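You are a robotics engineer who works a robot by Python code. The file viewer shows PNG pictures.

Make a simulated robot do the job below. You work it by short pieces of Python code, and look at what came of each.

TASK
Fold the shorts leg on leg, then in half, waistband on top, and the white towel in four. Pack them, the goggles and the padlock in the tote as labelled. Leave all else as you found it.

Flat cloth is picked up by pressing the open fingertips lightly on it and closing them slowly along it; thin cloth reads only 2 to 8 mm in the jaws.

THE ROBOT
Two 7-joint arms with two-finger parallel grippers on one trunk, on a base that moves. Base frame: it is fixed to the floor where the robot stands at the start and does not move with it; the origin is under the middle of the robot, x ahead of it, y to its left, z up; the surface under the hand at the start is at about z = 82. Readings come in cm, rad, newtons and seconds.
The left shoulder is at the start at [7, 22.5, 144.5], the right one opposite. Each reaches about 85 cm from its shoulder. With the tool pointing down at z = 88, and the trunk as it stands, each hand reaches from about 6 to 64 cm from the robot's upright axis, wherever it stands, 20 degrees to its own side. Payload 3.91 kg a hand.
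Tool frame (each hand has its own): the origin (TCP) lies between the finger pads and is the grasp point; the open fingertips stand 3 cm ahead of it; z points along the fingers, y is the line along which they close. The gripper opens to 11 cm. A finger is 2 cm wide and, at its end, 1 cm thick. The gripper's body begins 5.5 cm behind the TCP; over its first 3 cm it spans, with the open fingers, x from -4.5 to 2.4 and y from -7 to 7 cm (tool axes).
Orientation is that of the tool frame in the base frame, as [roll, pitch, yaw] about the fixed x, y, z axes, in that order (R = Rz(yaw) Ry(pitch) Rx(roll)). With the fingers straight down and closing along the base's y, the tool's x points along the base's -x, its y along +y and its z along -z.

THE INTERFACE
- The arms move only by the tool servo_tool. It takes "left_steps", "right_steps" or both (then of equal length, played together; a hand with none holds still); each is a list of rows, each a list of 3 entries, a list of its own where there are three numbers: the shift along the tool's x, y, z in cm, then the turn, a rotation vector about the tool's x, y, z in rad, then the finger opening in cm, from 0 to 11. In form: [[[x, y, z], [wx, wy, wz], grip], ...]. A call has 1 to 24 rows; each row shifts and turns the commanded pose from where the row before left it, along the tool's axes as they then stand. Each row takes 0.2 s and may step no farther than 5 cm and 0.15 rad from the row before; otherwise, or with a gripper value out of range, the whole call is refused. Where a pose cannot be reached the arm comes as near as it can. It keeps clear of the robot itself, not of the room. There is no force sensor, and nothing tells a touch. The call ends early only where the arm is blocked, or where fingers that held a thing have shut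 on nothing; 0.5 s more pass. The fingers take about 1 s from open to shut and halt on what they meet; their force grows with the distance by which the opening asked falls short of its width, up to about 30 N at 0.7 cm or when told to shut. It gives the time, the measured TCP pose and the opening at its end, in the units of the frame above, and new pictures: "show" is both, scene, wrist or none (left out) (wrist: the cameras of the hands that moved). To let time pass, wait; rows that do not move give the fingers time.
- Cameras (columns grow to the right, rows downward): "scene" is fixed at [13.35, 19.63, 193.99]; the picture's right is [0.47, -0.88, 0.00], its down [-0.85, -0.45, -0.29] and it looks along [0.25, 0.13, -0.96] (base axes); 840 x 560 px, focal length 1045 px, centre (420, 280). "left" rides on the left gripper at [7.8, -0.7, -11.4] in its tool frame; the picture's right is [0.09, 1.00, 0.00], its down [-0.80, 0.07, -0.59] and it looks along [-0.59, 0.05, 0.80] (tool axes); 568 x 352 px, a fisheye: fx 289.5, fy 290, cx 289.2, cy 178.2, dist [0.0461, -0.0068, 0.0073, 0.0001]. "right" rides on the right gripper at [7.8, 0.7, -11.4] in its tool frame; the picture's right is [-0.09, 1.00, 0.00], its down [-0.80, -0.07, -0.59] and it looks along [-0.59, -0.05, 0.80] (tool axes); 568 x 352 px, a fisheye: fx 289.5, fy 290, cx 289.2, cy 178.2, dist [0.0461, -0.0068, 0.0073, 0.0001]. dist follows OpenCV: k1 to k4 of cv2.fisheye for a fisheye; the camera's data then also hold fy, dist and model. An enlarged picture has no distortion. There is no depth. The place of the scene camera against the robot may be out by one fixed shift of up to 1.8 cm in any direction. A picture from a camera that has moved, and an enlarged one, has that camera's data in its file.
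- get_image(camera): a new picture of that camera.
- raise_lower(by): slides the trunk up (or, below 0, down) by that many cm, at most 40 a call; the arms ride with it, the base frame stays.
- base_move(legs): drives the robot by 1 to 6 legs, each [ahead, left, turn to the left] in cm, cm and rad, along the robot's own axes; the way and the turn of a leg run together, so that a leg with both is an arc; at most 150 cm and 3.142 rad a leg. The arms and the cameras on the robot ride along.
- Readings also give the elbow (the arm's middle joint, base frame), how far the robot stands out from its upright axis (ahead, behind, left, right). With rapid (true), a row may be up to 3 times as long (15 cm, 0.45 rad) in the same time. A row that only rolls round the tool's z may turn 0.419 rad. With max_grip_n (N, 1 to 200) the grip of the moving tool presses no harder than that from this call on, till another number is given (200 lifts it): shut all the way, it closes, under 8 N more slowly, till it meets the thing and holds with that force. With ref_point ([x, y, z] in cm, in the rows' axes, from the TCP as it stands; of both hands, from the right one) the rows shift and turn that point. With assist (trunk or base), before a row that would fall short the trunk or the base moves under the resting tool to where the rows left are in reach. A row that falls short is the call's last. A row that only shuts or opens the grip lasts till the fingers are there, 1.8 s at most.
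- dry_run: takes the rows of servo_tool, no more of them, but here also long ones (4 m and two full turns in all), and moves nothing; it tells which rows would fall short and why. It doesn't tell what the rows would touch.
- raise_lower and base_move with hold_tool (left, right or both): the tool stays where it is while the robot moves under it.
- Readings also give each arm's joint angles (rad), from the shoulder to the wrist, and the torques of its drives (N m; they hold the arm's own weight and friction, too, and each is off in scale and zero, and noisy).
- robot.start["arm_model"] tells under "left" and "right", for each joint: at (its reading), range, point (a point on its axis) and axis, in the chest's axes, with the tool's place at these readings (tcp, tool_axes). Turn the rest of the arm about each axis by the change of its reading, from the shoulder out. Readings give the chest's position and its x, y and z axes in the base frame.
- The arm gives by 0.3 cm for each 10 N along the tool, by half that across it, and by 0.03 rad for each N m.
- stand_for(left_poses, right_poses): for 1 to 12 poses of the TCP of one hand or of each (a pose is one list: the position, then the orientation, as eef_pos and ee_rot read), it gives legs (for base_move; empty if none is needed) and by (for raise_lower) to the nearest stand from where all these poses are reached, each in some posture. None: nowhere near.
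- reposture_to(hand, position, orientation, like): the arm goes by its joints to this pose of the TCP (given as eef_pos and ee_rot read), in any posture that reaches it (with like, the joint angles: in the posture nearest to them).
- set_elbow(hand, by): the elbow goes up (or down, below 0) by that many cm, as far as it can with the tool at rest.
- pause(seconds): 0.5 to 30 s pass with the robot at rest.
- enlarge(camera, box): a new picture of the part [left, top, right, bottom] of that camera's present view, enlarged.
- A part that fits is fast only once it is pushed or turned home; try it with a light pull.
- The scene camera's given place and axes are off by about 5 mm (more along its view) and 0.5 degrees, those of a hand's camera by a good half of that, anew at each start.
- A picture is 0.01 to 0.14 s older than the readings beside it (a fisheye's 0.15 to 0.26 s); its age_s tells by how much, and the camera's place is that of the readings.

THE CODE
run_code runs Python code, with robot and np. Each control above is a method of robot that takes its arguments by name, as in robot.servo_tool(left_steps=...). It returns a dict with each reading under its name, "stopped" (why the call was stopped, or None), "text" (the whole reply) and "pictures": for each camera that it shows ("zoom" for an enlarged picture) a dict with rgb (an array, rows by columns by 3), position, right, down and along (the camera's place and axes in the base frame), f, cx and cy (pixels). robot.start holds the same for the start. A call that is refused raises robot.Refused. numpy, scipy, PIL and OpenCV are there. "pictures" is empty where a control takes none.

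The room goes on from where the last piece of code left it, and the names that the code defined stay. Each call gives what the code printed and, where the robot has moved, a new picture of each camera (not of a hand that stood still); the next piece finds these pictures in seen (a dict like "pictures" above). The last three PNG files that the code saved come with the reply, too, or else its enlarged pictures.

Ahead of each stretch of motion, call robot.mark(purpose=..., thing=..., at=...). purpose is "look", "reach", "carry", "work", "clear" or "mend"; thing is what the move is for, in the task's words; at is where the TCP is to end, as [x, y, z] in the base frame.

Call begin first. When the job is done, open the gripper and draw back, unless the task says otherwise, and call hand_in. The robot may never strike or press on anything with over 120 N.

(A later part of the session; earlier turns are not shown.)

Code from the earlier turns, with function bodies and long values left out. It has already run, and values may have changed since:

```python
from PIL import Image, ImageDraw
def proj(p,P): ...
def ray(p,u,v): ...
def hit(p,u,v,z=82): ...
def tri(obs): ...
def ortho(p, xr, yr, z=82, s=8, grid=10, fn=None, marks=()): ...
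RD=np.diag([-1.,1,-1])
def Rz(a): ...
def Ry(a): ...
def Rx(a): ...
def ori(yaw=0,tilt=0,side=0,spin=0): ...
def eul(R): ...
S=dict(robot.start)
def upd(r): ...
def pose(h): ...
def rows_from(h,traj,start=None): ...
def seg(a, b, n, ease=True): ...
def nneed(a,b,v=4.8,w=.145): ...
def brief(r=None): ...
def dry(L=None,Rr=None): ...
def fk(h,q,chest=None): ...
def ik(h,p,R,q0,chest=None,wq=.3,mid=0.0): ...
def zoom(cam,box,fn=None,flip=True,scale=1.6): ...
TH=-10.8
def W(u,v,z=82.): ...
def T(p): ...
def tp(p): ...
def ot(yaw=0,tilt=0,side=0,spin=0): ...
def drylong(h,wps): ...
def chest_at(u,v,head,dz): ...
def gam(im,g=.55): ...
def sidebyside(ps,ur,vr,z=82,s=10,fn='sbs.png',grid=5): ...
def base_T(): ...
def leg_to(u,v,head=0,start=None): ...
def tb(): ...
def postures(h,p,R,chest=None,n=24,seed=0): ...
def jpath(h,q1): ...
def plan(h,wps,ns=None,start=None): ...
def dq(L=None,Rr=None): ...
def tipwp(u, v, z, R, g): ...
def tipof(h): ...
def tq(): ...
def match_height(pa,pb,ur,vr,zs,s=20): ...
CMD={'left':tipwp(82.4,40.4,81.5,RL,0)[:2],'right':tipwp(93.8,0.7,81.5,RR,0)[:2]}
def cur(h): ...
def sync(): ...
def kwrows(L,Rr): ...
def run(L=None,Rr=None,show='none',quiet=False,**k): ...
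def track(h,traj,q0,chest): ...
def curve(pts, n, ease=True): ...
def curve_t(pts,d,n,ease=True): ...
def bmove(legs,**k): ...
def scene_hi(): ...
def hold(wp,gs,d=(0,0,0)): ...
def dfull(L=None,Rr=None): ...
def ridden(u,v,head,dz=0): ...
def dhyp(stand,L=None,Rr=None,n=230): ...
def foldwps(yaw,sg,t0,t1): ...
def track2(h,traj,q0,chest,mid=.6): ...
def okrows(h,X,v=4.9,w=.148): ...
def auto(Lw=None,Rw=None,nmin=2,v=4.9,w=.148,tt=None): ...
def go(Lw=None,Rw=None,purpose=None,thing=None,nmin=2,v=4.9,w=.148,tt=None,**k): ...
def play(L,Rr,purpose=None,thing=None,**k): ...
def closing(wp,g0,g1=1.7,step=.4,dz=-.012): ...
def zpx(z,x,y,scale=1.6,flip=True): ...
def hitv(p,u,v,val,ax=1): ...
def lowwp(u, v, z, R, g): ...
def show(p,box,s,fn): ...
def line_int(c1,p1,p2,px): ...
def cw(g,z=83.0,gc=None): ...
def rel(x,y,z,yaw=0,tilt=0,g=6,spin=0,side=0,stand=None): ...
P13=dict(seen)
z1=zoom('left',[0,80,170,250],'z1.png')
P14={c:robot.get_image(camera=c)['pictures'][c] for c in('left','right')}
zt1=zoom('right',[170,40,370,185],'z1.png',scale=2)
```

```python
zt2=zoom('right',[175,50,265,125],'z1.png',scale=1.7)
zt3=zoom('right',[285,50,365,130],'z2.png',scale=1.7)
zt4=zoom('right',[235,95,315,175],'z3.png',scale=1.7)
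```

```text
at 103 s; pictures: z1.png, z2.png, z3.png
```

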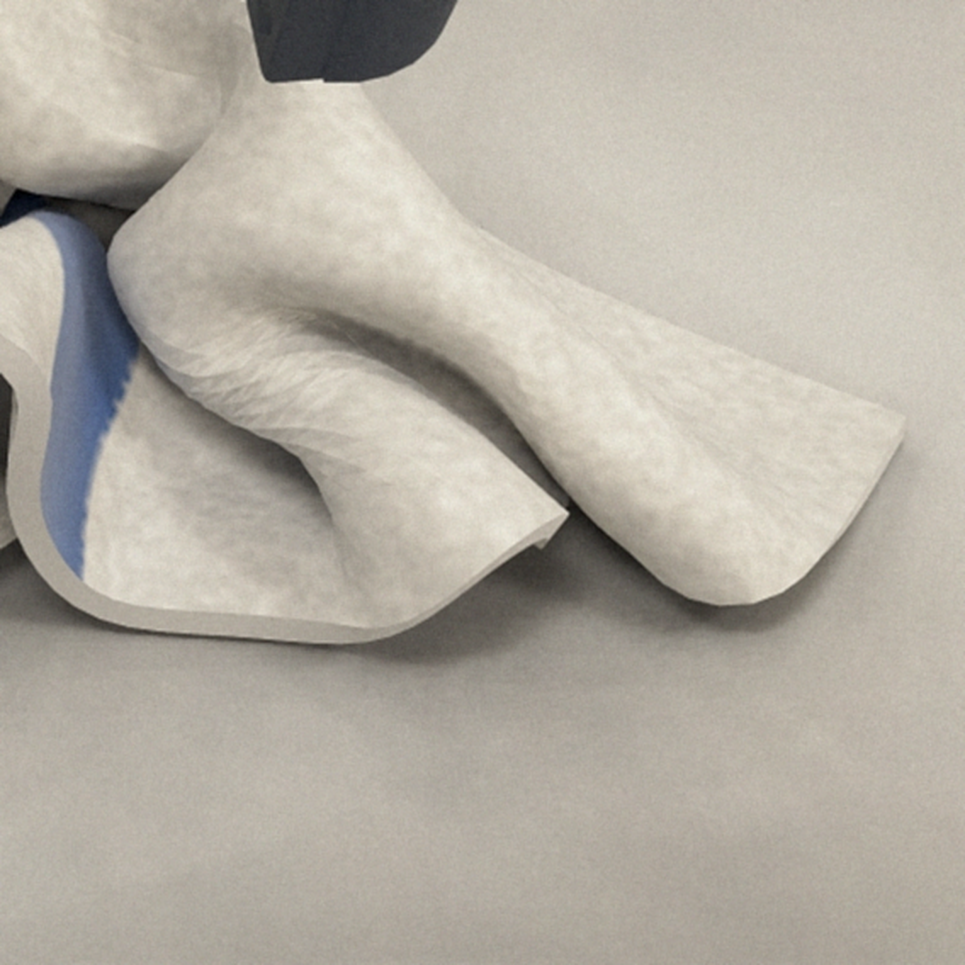

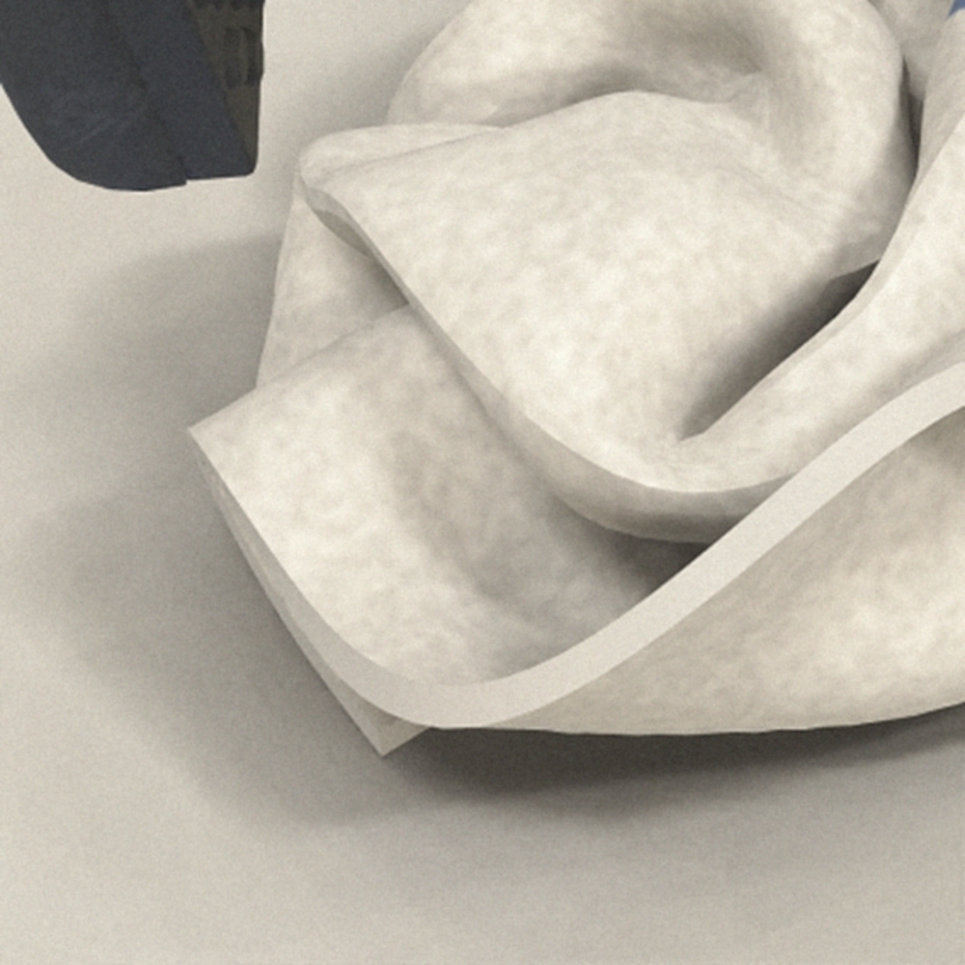

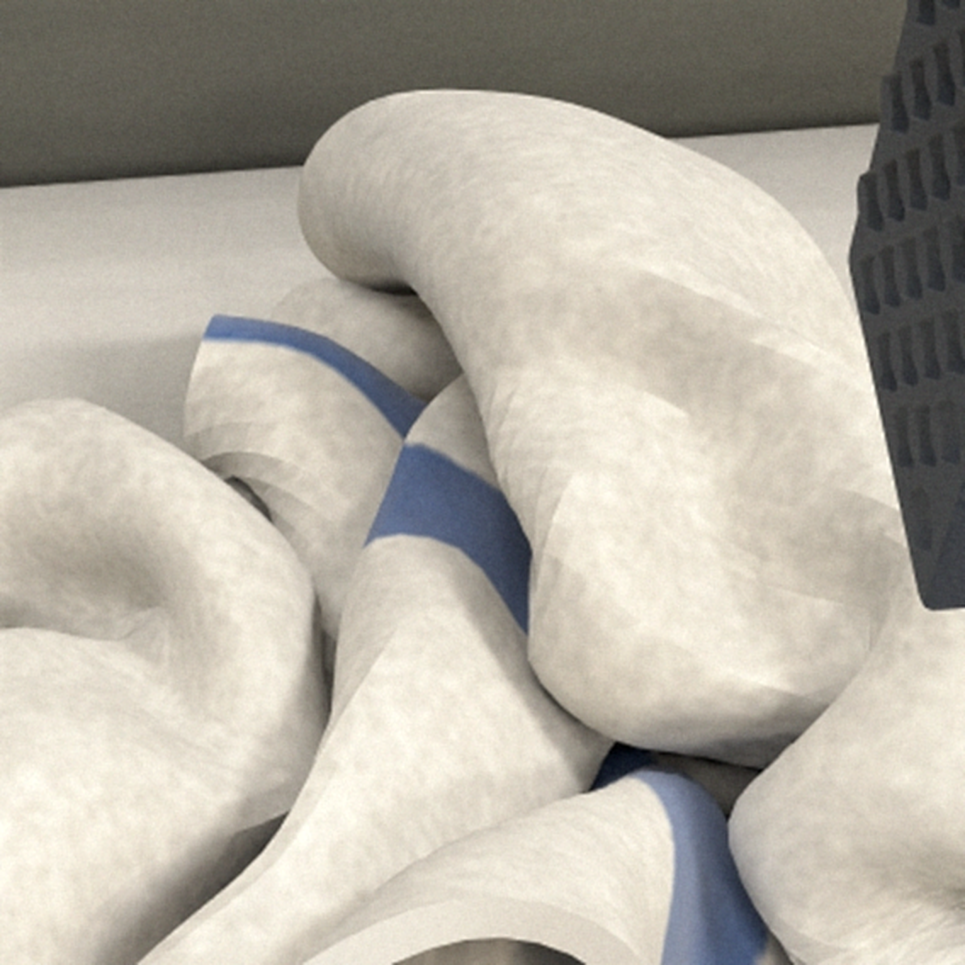

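```python
r=go(None,[tipwp(75,-129,98,ot(45,15),5),tipwp(80,-133.5,91,ot(88,5),4)],'reach','white towel')
P15={'right':robot.get_image(camera='right')['pictures']['right']}
zt5=zoom('right',[190,20,400,200],'z1.png',scale=1.8)
```

```text
t 106.4 stopped None base [0.87, -97.94, -0.191] trunk [-76.0, 18.0] out [66.0, 26.0, 56.0, 49.0]
left [37.89, -84.33, 103.1] [3.14, 0.209, 2.335] w 5.97 q [1.883, 1.232, -1.775, 2.52, -1.375, -0.002, 2.246] elb [28.7, -52.1, 129.7]
right [53.52, -146.53, 94.03] [-3.138, 0.089, -1.789] w 4.06 q [1.607, 0.663, -1.946, 0.836, -1.297, 0.34, 0.234] elb [24.8, -142.7, 126.7]
t 106.4 [('left', 'tip', [53.53, -76.09, 100.0], 'err', [-0.03, -0.11, 0.04], 'w', 5.97), ('right', 'tip', [80.05, -133.64, 90.97], 'err', [0.04, -0.14, -0.03], 'w', 4.06)]
at 106 s; pictures: scene, right, z1.png
```

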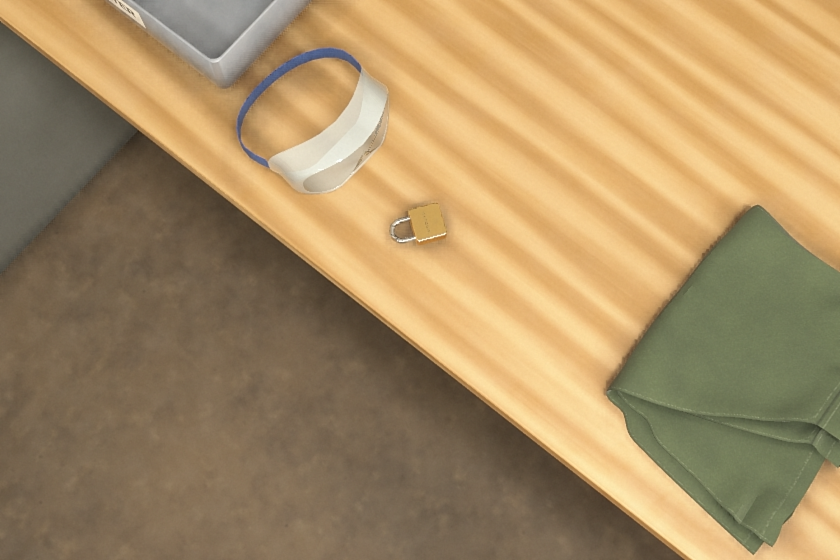

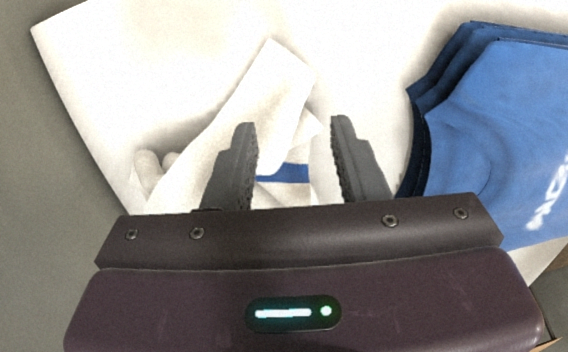

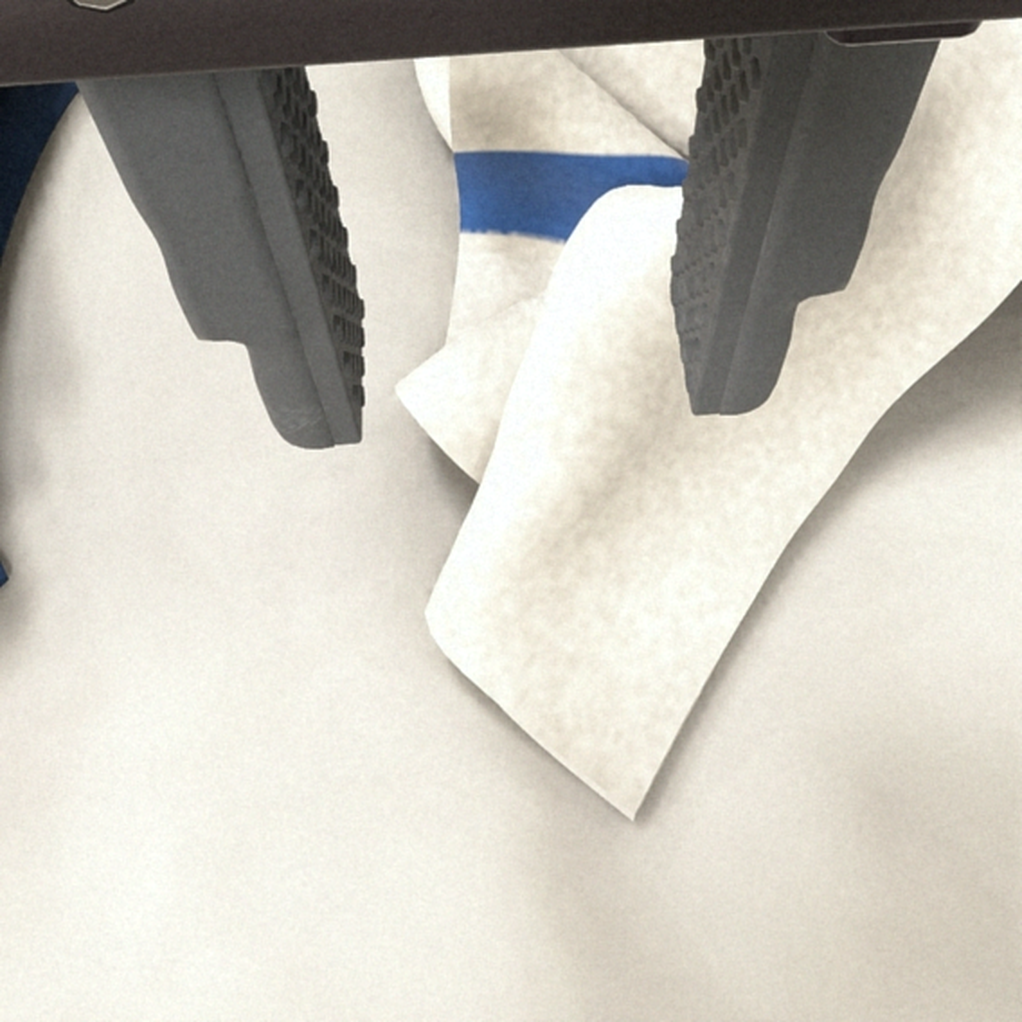

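```python
def T3(obs):
    X,e=tri(obs); return np.round(T(X),2),np.round(e,2)
print('C',T3([(zt2,*zpx(zt2,905,415,1.7)),(zt5,*zpx(zt5,634,820,1.8))]))
print('roll',T3([(zt2,*zpx(zt2,740,600,1.7)),(zt5,*zpx(zt5,428,618,1.8))]))
print('B',T3([(zt2,*zpx(zt2,568,513,1.7)),(zt5,*zpx(zt5,397,388,1.8))]))
print('stripe',T3([(zt2,*zpx(zt2,83,578,1.7)),(zt5,*zpx(zt5,460,234,1.8))]))
print('short edge',line_int(T(zt2['position']),T(hit(zt2,*zpx(zt2,690,320,1.7),83)),zt5,zpx(zt5,775,565,1.8)))
ortho(tp(zt5),(74,92),(-142,-124),z=82.8,s=45,grid=2,fn='o_r.png');
```

```text
C (array([  81.47, -137.12,   81.84]), array([0.26, 0.26]))
roll (array([  78.25, -133.36,   82.18]), array([0.3, 0.3]))
B (array([  77.86, -130.31,   84.9 ]), array([0., 0.]))
stripe (array([  79.43, -124.64,   82.43]), array([0.19, 0.19]))
short edge (array([  83.5, -134.4,   82.3]), array([  84.5, -133.6,   82.8]))
at 106 s; pictures: o_r.png
```

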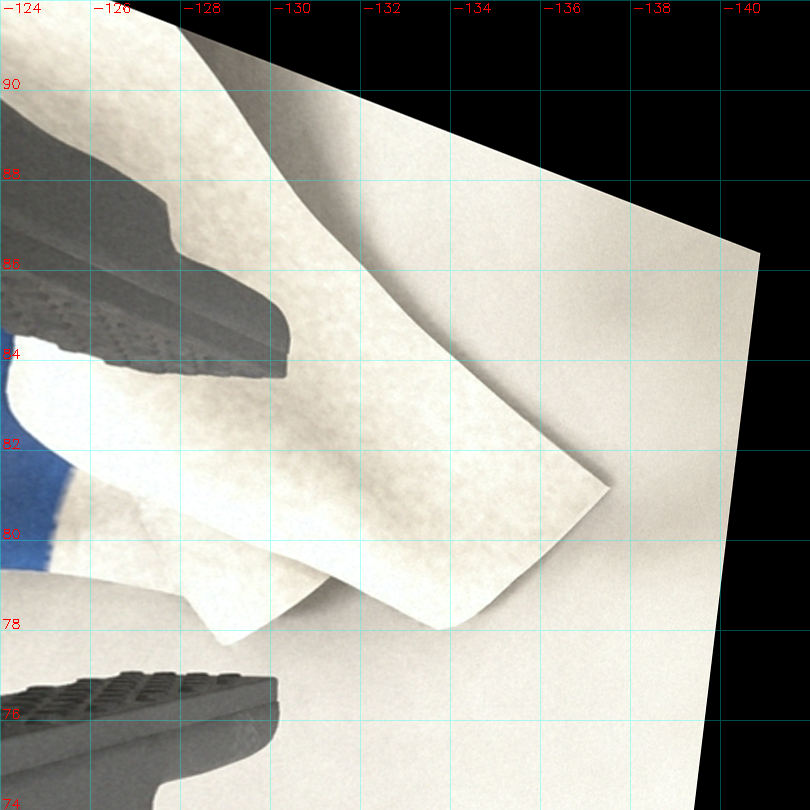

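```python
RT1=ot(88,3)
a=tipwp(81.05,-134.85,81.75,RT1,3.2)
Rr=plan('right',[tipwp(81.05,-134.85,83.5,RT1,3.2),a],[4,3])
r=play(None,Rr,'reach','white towel',quiet=True); tq()
zr=zoom('right',[200,60,390,200],'z1.png')
if r and pose('right')[0][2]-CMD['right'][0][2]>.2:
    robot.mark(purpose='work',thing='white towel',at=a[0].tolist())
    r=run(None,closing(a,3.2,1.6,.32)); zr=zoom('right',[200,60,390,200],'z2.png')
```

```text
t 108.7 [('left', 'tip', [53.51, -76.01, 99.97], 'err', [-0.05, -0.02, 0.01], 'w', 5.97), ('right', 'tip', [81.36, -134.95, 82.22], 'err', [0.31, -0.1, 0.47], 'w', 3.13)]
left tip [ 53.51 -76.01  99.97] w 5.97 tau [7.47, -0.64, 4.57, -0.89, 0.38, -0.09, 0.1]
right tip [  81.36 -134.95   82.22] w 3.13 tau [15.09, 0.58, 1.05, -2.29, -0.04, -0.07, -0.1]
t 116.6 stopped None base [0.87, -97.94, -0.191] trunk [-76.0, 18.0] out [68.0, 26.0, 56.0, 50.0]
left [37.88, -84.2, 103.09] [-3.142, 0.209, 2.335] w 5.97 q [1.885, 1.23, -1.773, 2.517, -1.379, 0.005, 2.246] elb [28.7, -52.2, 129.6]
right [54.52, -147.94, 85.25] [-3.136, 0.059, -1.796] w 0.75 q [1.415, 0.449, -2.115, 0.464, -1.11, 0.522, 0.204] elb [28.3, -137.7, 121.0]
t 116.6 [('left', 'tip', [53.49, -75.97, 99.99], 'err', [-0.06, 0.02, 0.03], 'w', 5.97), ('right', 'tip', [81.3, -134.93, 82.21], 'err', [0.23, -0.1, 0.56], 'w', 0.75)]
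at 117 s; pictures: scene, right, z1.png, z2.png
```

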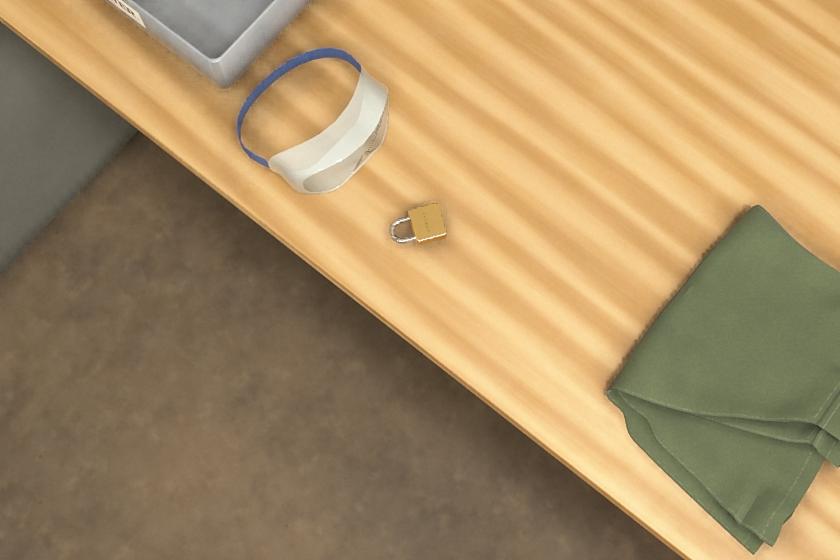

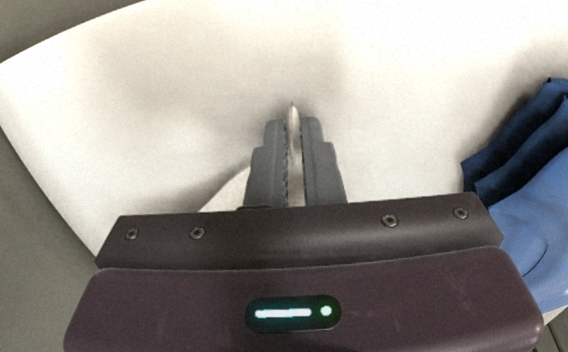

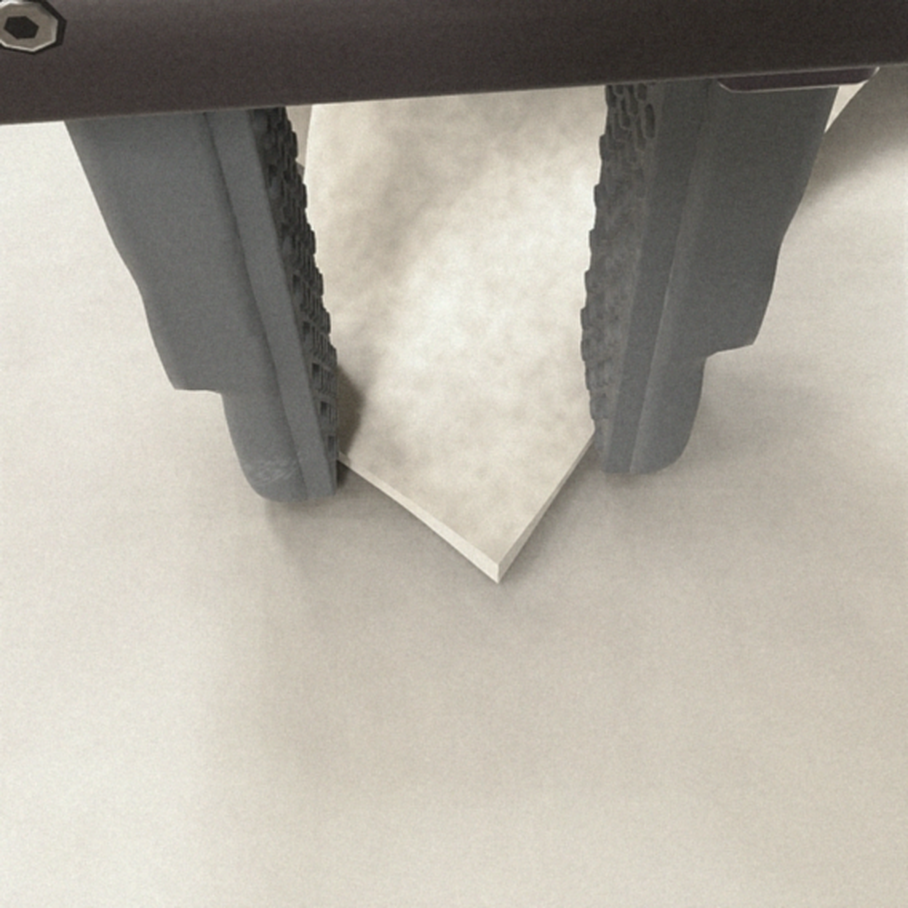

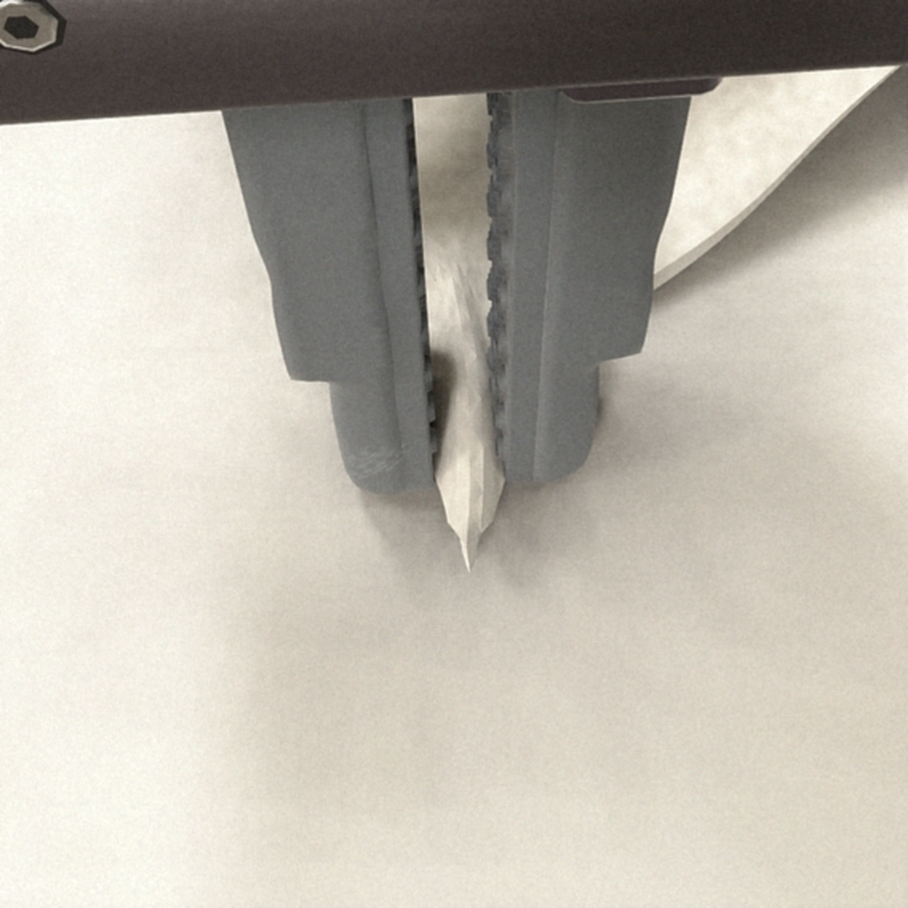

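```python
st=(*base_T(),18)
for side in (45,70):
  for end in [(76,-118,147),(72,-112,147)]:
    Ro=lambda s,y=88: Rz(TH)@Ry(-s)@Rz(y)@RD
    wps=[tipwp(82,-127,115,Ro(side*.3),0),tipwp(81,-123,132,Ro(side*.7),0),tipwp(*end,Ro(side),0)]
    print(side,end,dhyp(st,None,wps))
```

```text
45 (76, -118, 147) every row is in reach
45 (72, -112, 147) every row is in reach
70 (76, -118, 147) every row is in reach
70 (72, -112, 147) every row is in reach
at 117 s; pictures: scene
```

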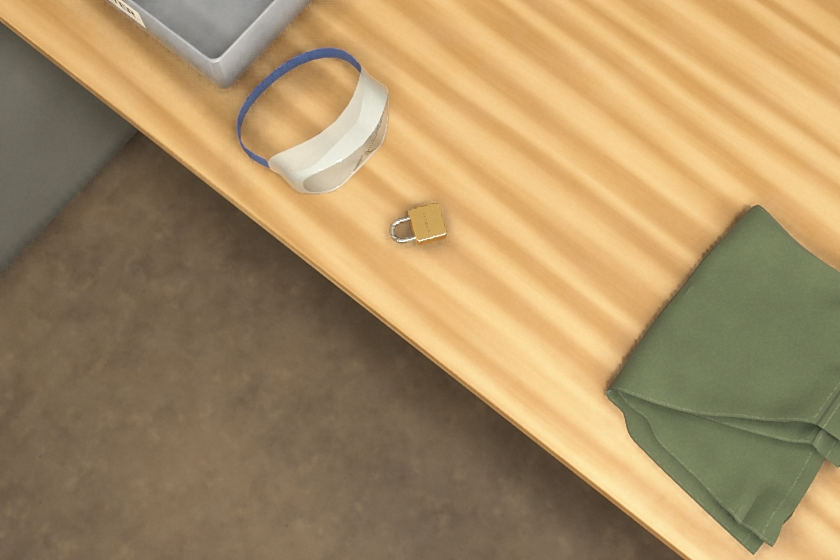

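```python
def trunk(by,**k):
    r=upd(robot.raise_lower(by=by,**k)); sync(); tb()
    if r['stopped']: print('!!',r['text'][:300])
    return r
Ro=lambda s,y=88: Rz(TH)@Ry(-s)@Rz(y)@RD
robot.mark(purpose='carry',thing='white towel',at=W(78,-120,148).tolist())
r=trunk(18)
if S['right_gripper_width']>.25:
    Rw=[tipwp(82,-128,114,Ro(18),0),tipwp(81,-123,132,Ro(42),0),tipwp(78,-120,147,Ro(60),0)]
    l=cur('left'); Lw=seg(l,tipwp(54,-85,115,ot(-55,60),7),3,False)
    r=go(Lw,Rw,'carry','white towel',nmin=16,tt=[0,.3,.67,1])
```

```text
base(T) [ 19.21 -96.04  -0.14] [('left', [53.11, -75.69, 120.99], 5.97), ('right', [81.36, -135.13, 102.53], 0.41)]
NOT RUN 16 left hand would fall short: row 2, 3, 4, 5, 6, 7, 8, 9, 10, 11, 12, 13, 14 (row 2: joint 4, 5 at its end (1 is at the shoulder); short by 0.5 cm and 0.052 rad; another posture of the arm reaches the last pose; with assist the robot looks for a place from which the rows are in reach)
at 120 s; pictures: scene, right, left
```

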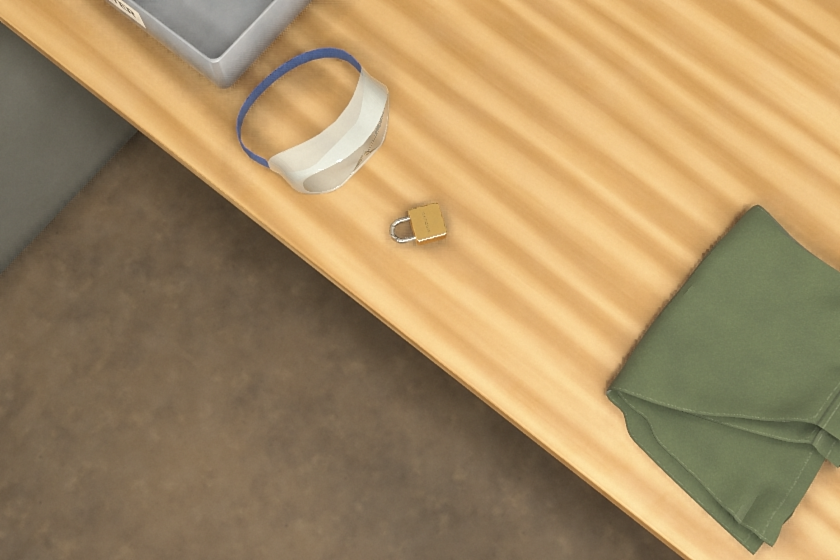

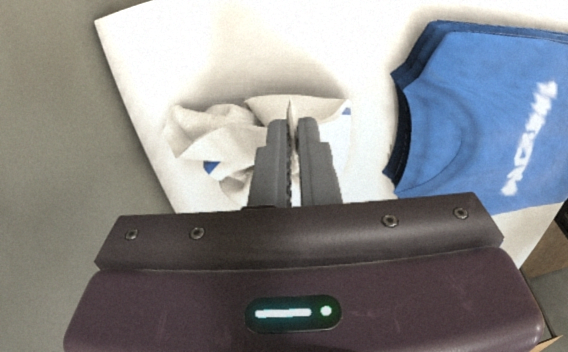

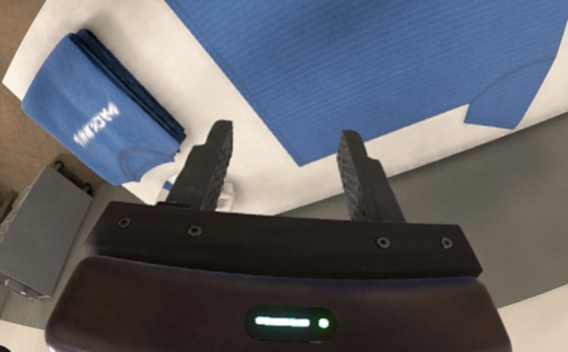

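```python
for tipL in [(62,-88,112),(64,-88,108),(66,-90,110)]:
    Lw=seg(l,tipwp(*tipL,ot(-58,60),7),3,False)
    L,Rr=auto(Lw,Rw,16,tt=[0,.3,.67,1]); t=dfull(L,Rr); print(tipL,t[:200])
    if 'short' not in t:
        r=play(L,Rr,'carry','white towel'); break
```

```text
(62, -88, 112) every row is in reach
t 124.3 stopped None base [0.87, -97.94, -0.191] trunk [-94.0, 0.0] out [59.0, 26.0, 58.0, 55.0]
left [43.42, -95.57, 114.28] [3.136, 1.042, 1.936] w 6.87 q [1.347, 1.323, -2.049, 2.258, -0.012, -0.08, 1.073] elb [26.2, -50.6, 141.5]
right [51.35, -132.01, 148.68] [-2.096, 0.028, -1.777] w 0.35 q [2.147, 1.091, -1.515, 2.073, -1.344, -0.361, 0.965] elb [11.6, -149.0, 153.0]
t 124.3 [('left', 'tip', [61.94, -87.94, 112.08], 'err', [-0.06, 0.06, 0.09], 'w', 6.87), ('right', 'tip', [77.77, -120.05, 147.15], 'err', [-0.23, -0.05, 0.16], 'w', 0.35)]
at 124 s; pictures: scene, right, left
```

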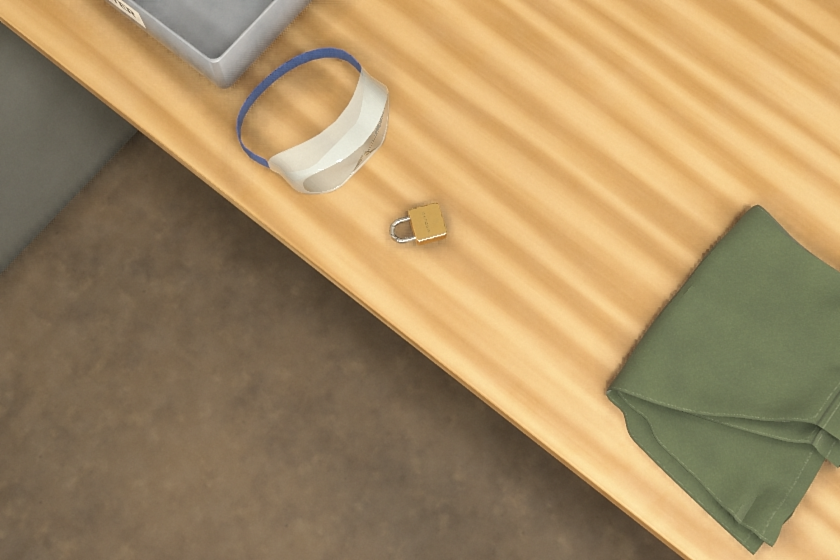

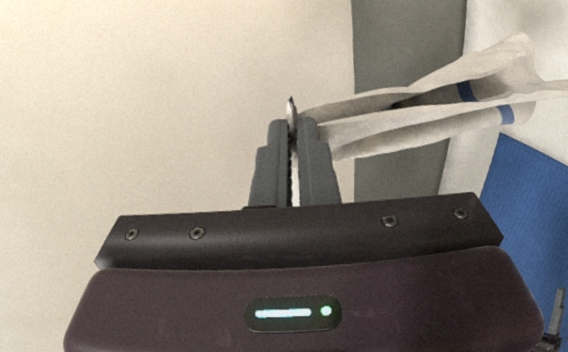

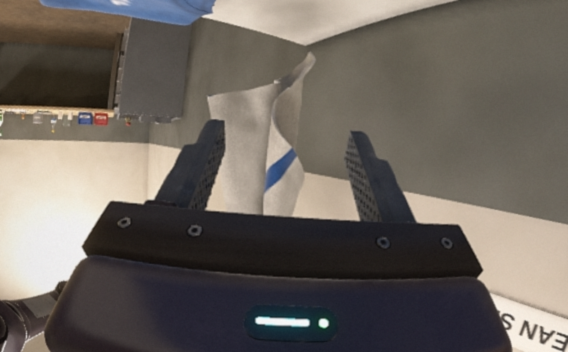

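```python
P16=dict(seen)
za=zoom('left',[170,35,370,235],'z1.png',scale=1.8)
zb=zoom('right',[270,0,568,200],'z2.png',scale=1.8)
print(T(za['position']),T(zb['position']))
```

```text
[ 52.6985515  -74.47442292 113.19      ] [  65.05227794 -127.8143624   153.56      ]
at 129 s; pictures: z1.png, z2.png
```

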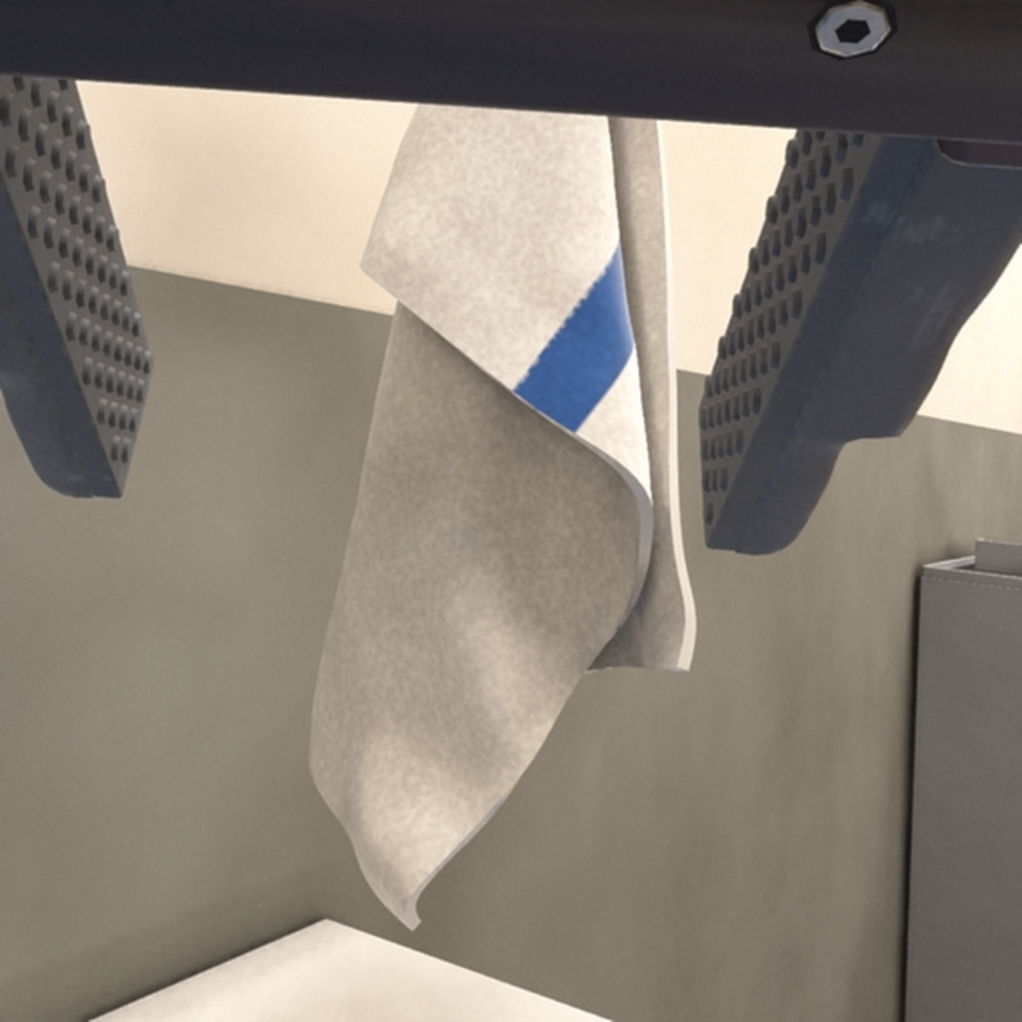

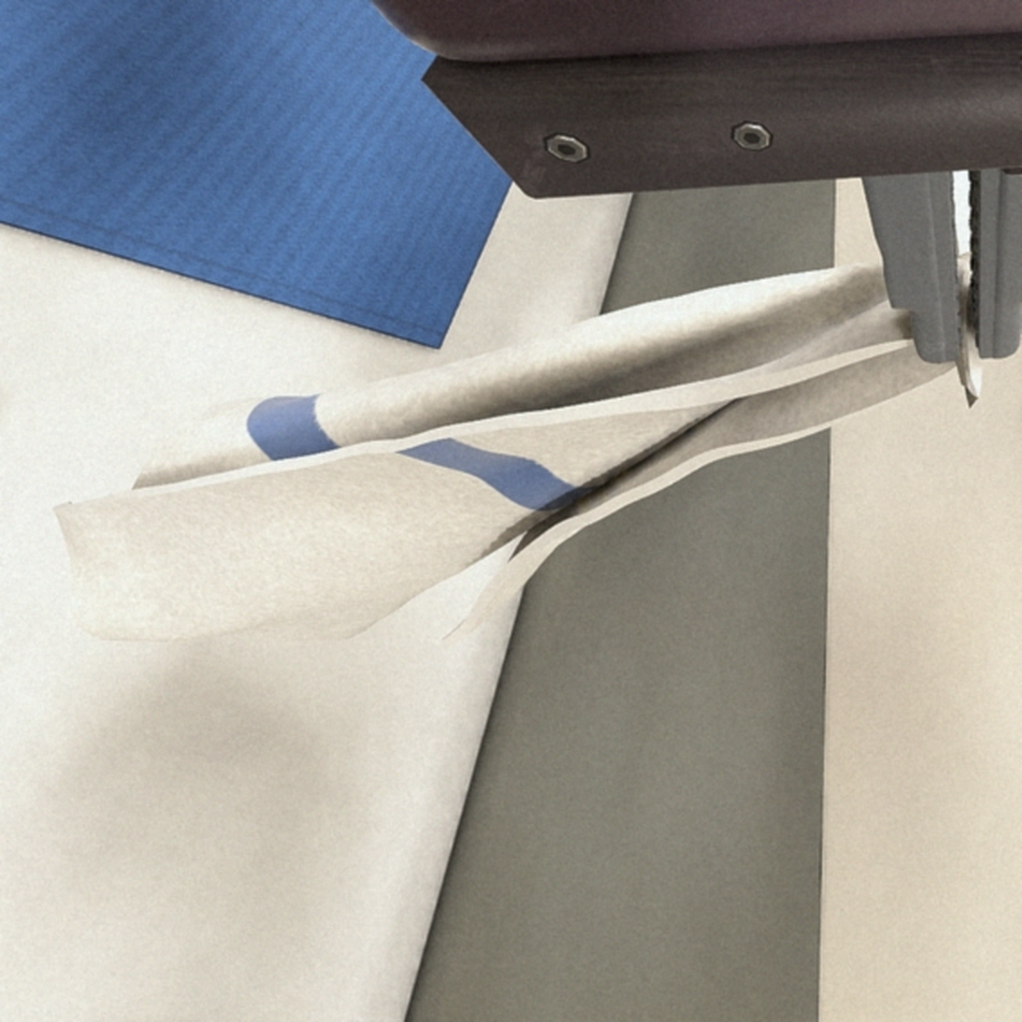

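```python
za=zoom('left',[170,35,370,235],'z1.png',scale=1.8)
zb=zoom('right',[400,0,568,150],'z2.png',scale=1.8)
print(S['time'])
```

```text
124.3
at 133 s; pictures: z1.png, z2.png
```

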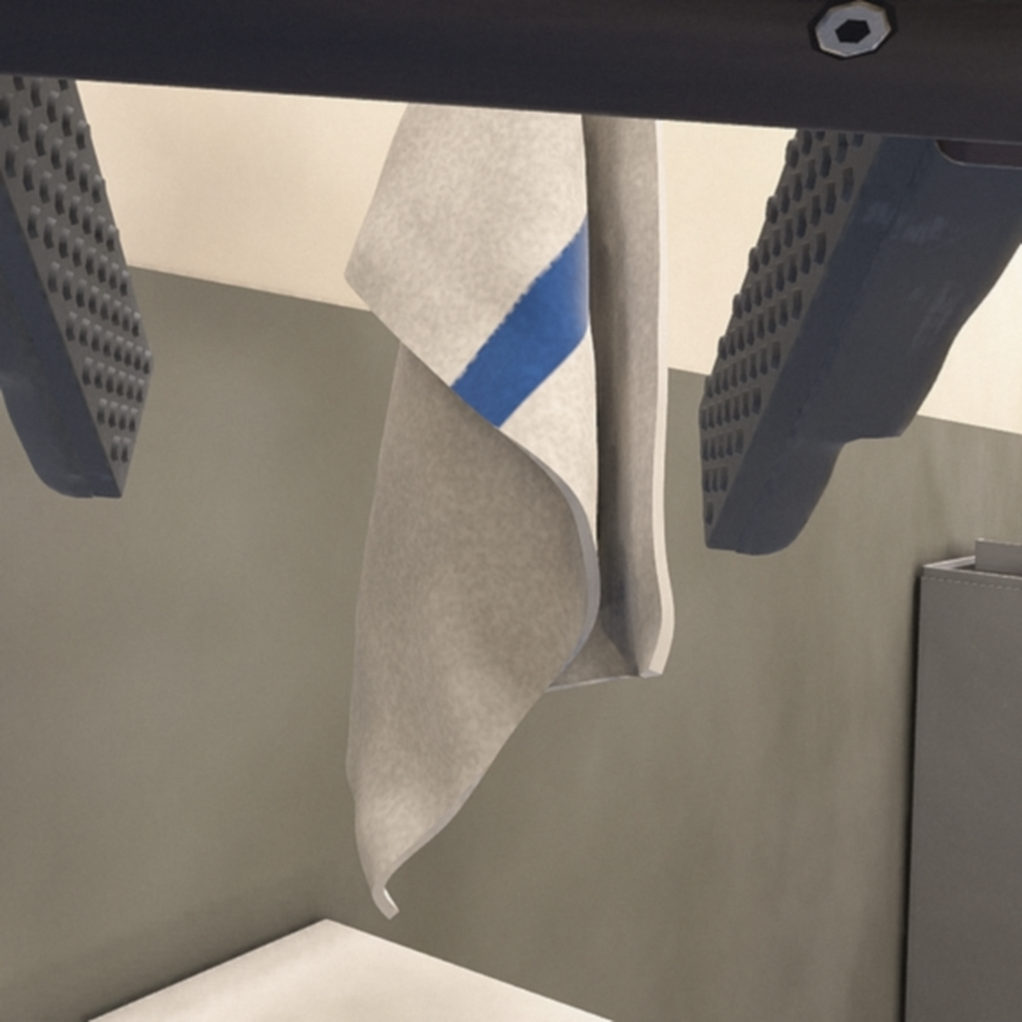

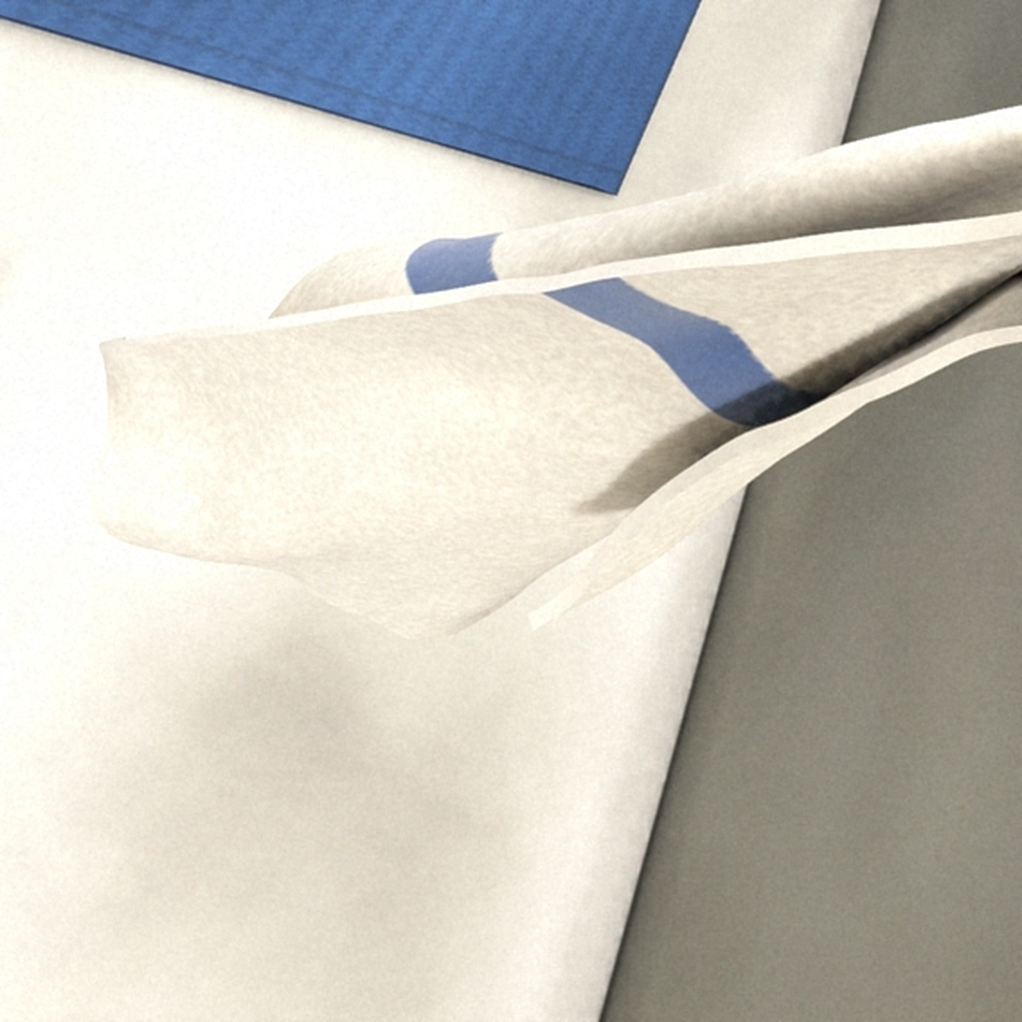

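```python
print('A',T3([(za,*zpx(za,660,672,1.8)),(zb,*zpx(zb,102,345,1.8))]))
print('short nb',T3([(za,*zpx(za,346,274,1.8)),(zb,*zpx(zb,535,626,1.8))]))
print('bottom',np.round(hitv(za,*zpx(za,392,915,1.8),-120),1))
print('stripe edge',np.round(hitv(za,*zpx(za,475,407,1.8),-116),1))
print('tip',tipof('right'))
```

```text
A (array([  69.84, -114.88,  105.85]), array([0.04, 0.04]))
short nb (array([  83.29, -121.17,  117.58]), array([4.46, 4.46]))
bottom [  82.8 -120.    93.7]
stripe edge [  78.1 -116.   113.9]
tip [  77.77 -120.05  147.15]
at 133 s; pictures: none, as the robot has not moved
```

```python
print('lobe stripe',T3([(za,*zpx(za,588,290,1.8)),(zb,*zpx(zb,408,268,1.8))]))
print('lobe low',T3([(za,*zpx(za,596,560,1.8)),(zb,*zpx(zb,285,300,1.8))]))
for px in [(102,345),(108,420),(95,500),(130,545),(280,570),(430,637)]:
    print(px,[np.round(hitv(zb,*zpx(zb,*px,1.8),zz,2),1).tolist() for zz in(106,104,102,99)])
for px in [(660,672),(640,676),(550,690)]:
    print(px,[np.round(hitv(za,*zpx(za,*px,1.8),zz,1),1).tolist() for zz in(-115,-118,-121,-124)])
for yaw,tl in[(-60,75),(-50,70),(-45,70),(-70,75)]:
    R_=ot(yaw,tl); d=T(R_[:,2]); p=np.array([70.5,-117.5,107])
    print(yaw,tl,dq([tipwp(*(p-10*d),R_,7),tipwp(*p,R_,7)],None))
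```

```text
lobe stripe (array([  73.06, -115.  ,  118.01]), array([0.23, 0.23]))
lobe low (array([  72.14, -113.89,  109.23]), array([0.26, 0.26]))
(102, 345) [[69.8, -114.9, 106.0], [70.0, -114.4, 104.0], [70.2, -113.9, 102.0], [70.5, -113.0, 99.0]]
(108, 420) [[70.9, -117.0, 106.0], [71.1, -116.6, 104.0], [71.4, -116.1, 102.0], [71.8, -115.4, 99.0]]
(95, 500) [[71.7, -119.2, 106.0], [71.9, -118.8, 104.0], [72.2, -118.5, 102.0], [72.6, -117.9, 99.0]]
(130, 545) [[72.9, -120.4, 106.0], [73.2, -120.0, 104.0], [73.6, -119.7, 102.0], [74.1, -119.3, 99.0]]
(280, 570) [[76.4, -121.0, 106.0], [76.9, -120.7, 104.0], [77.4, -120.4, 102.0], [78.1, -120.0, 99.0]]
(430, 637) [[81.1, -123.0, 106.0], [81.7, -122.8, 104.0], [82.4, -122.6, 102.0], [83.4, -122.3, 99.0]]
(660, 672) [[69.9, -115.0, 105.8], [71.2, -118.0, 105.3], [72.5, -121.0, 104.7], [73.8, -124.0, 104.2]]
(640, 676) [[70.6, -115.0, 105.6], [71.9, -118.0, 105.0], [73.3, -121.0, 104.5], [74.6, -124.0, 103.9]]
(550, 690) [[73.8, -115.0, 104.6], [75.4, -118.0, 104.0], [76.9, -121.0, 103.3], [78.5, -124.0, 102.7]]
-60 75 every row is in reach
-50 70 every row is in reach
-45 70 every row is in reach
-70 75 every row is in reach
at 135 s; pictures: scene
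```

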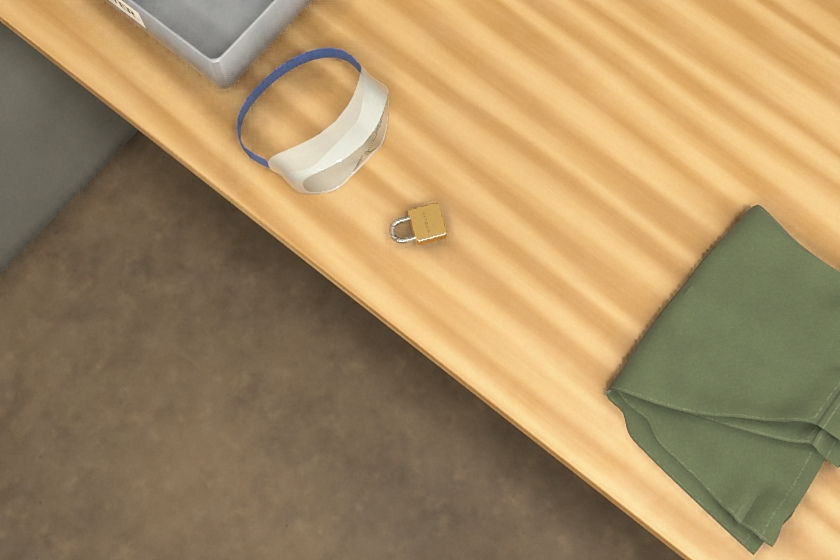

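```python
RA=ot(-62,78); dA=T(RA[:,2]); 
def tipc(p,R,g): return (W(*p)-3*R[:,2],R,g)
pA=np.array([69.6,-115.1,107.2])
r=go([tipc(pA-14*dA,ot(-61,72),4.5),tipc(pA-5.5*dA,RA,3.4)],None,'reach','white towel',nmin=9)
za=zoom('left',[210,40,380,210],'z1.png',scale=1.8)
zb=zoom('right',[440,0,568,150],'z2.png',scale=1.8)
```

```text
t 137.6 stopped None base [0.87, -97.94, -0.191] trunk [-94.0, 0.0] out [59.0, 26.0, 43.0, 55.0]
left [44.28, -118.21, 108.98] [-3.126, 1.358, 1.885] w 3.57 q [1.018, 0.504, -1.95, 1.677, 0.447, -0.119, 1.042] elb [37.0, -68.8, 129.5]
right [51.36, -132.16, 148.65] [-2.096, 0.028, -1.777] w 0.35 q [2.149, 1.091, -1.515, 2.075, -1.346, -0.361, 0.969] elb [11.6, -149.0, 153.0]
t 137.6 [('left', 'tip', [67.02, -110.41, 107.56], 'err', [-0.05, -0.06, 0.01], 'w', 3.57), ('right', 'tip', [77.81, -120.2, 147.12], 'err', [-0.19, -0.2, 0.13], 'w', 0.35)]
at 138 s; pictures: scene, left, z1.png, z2.png
```

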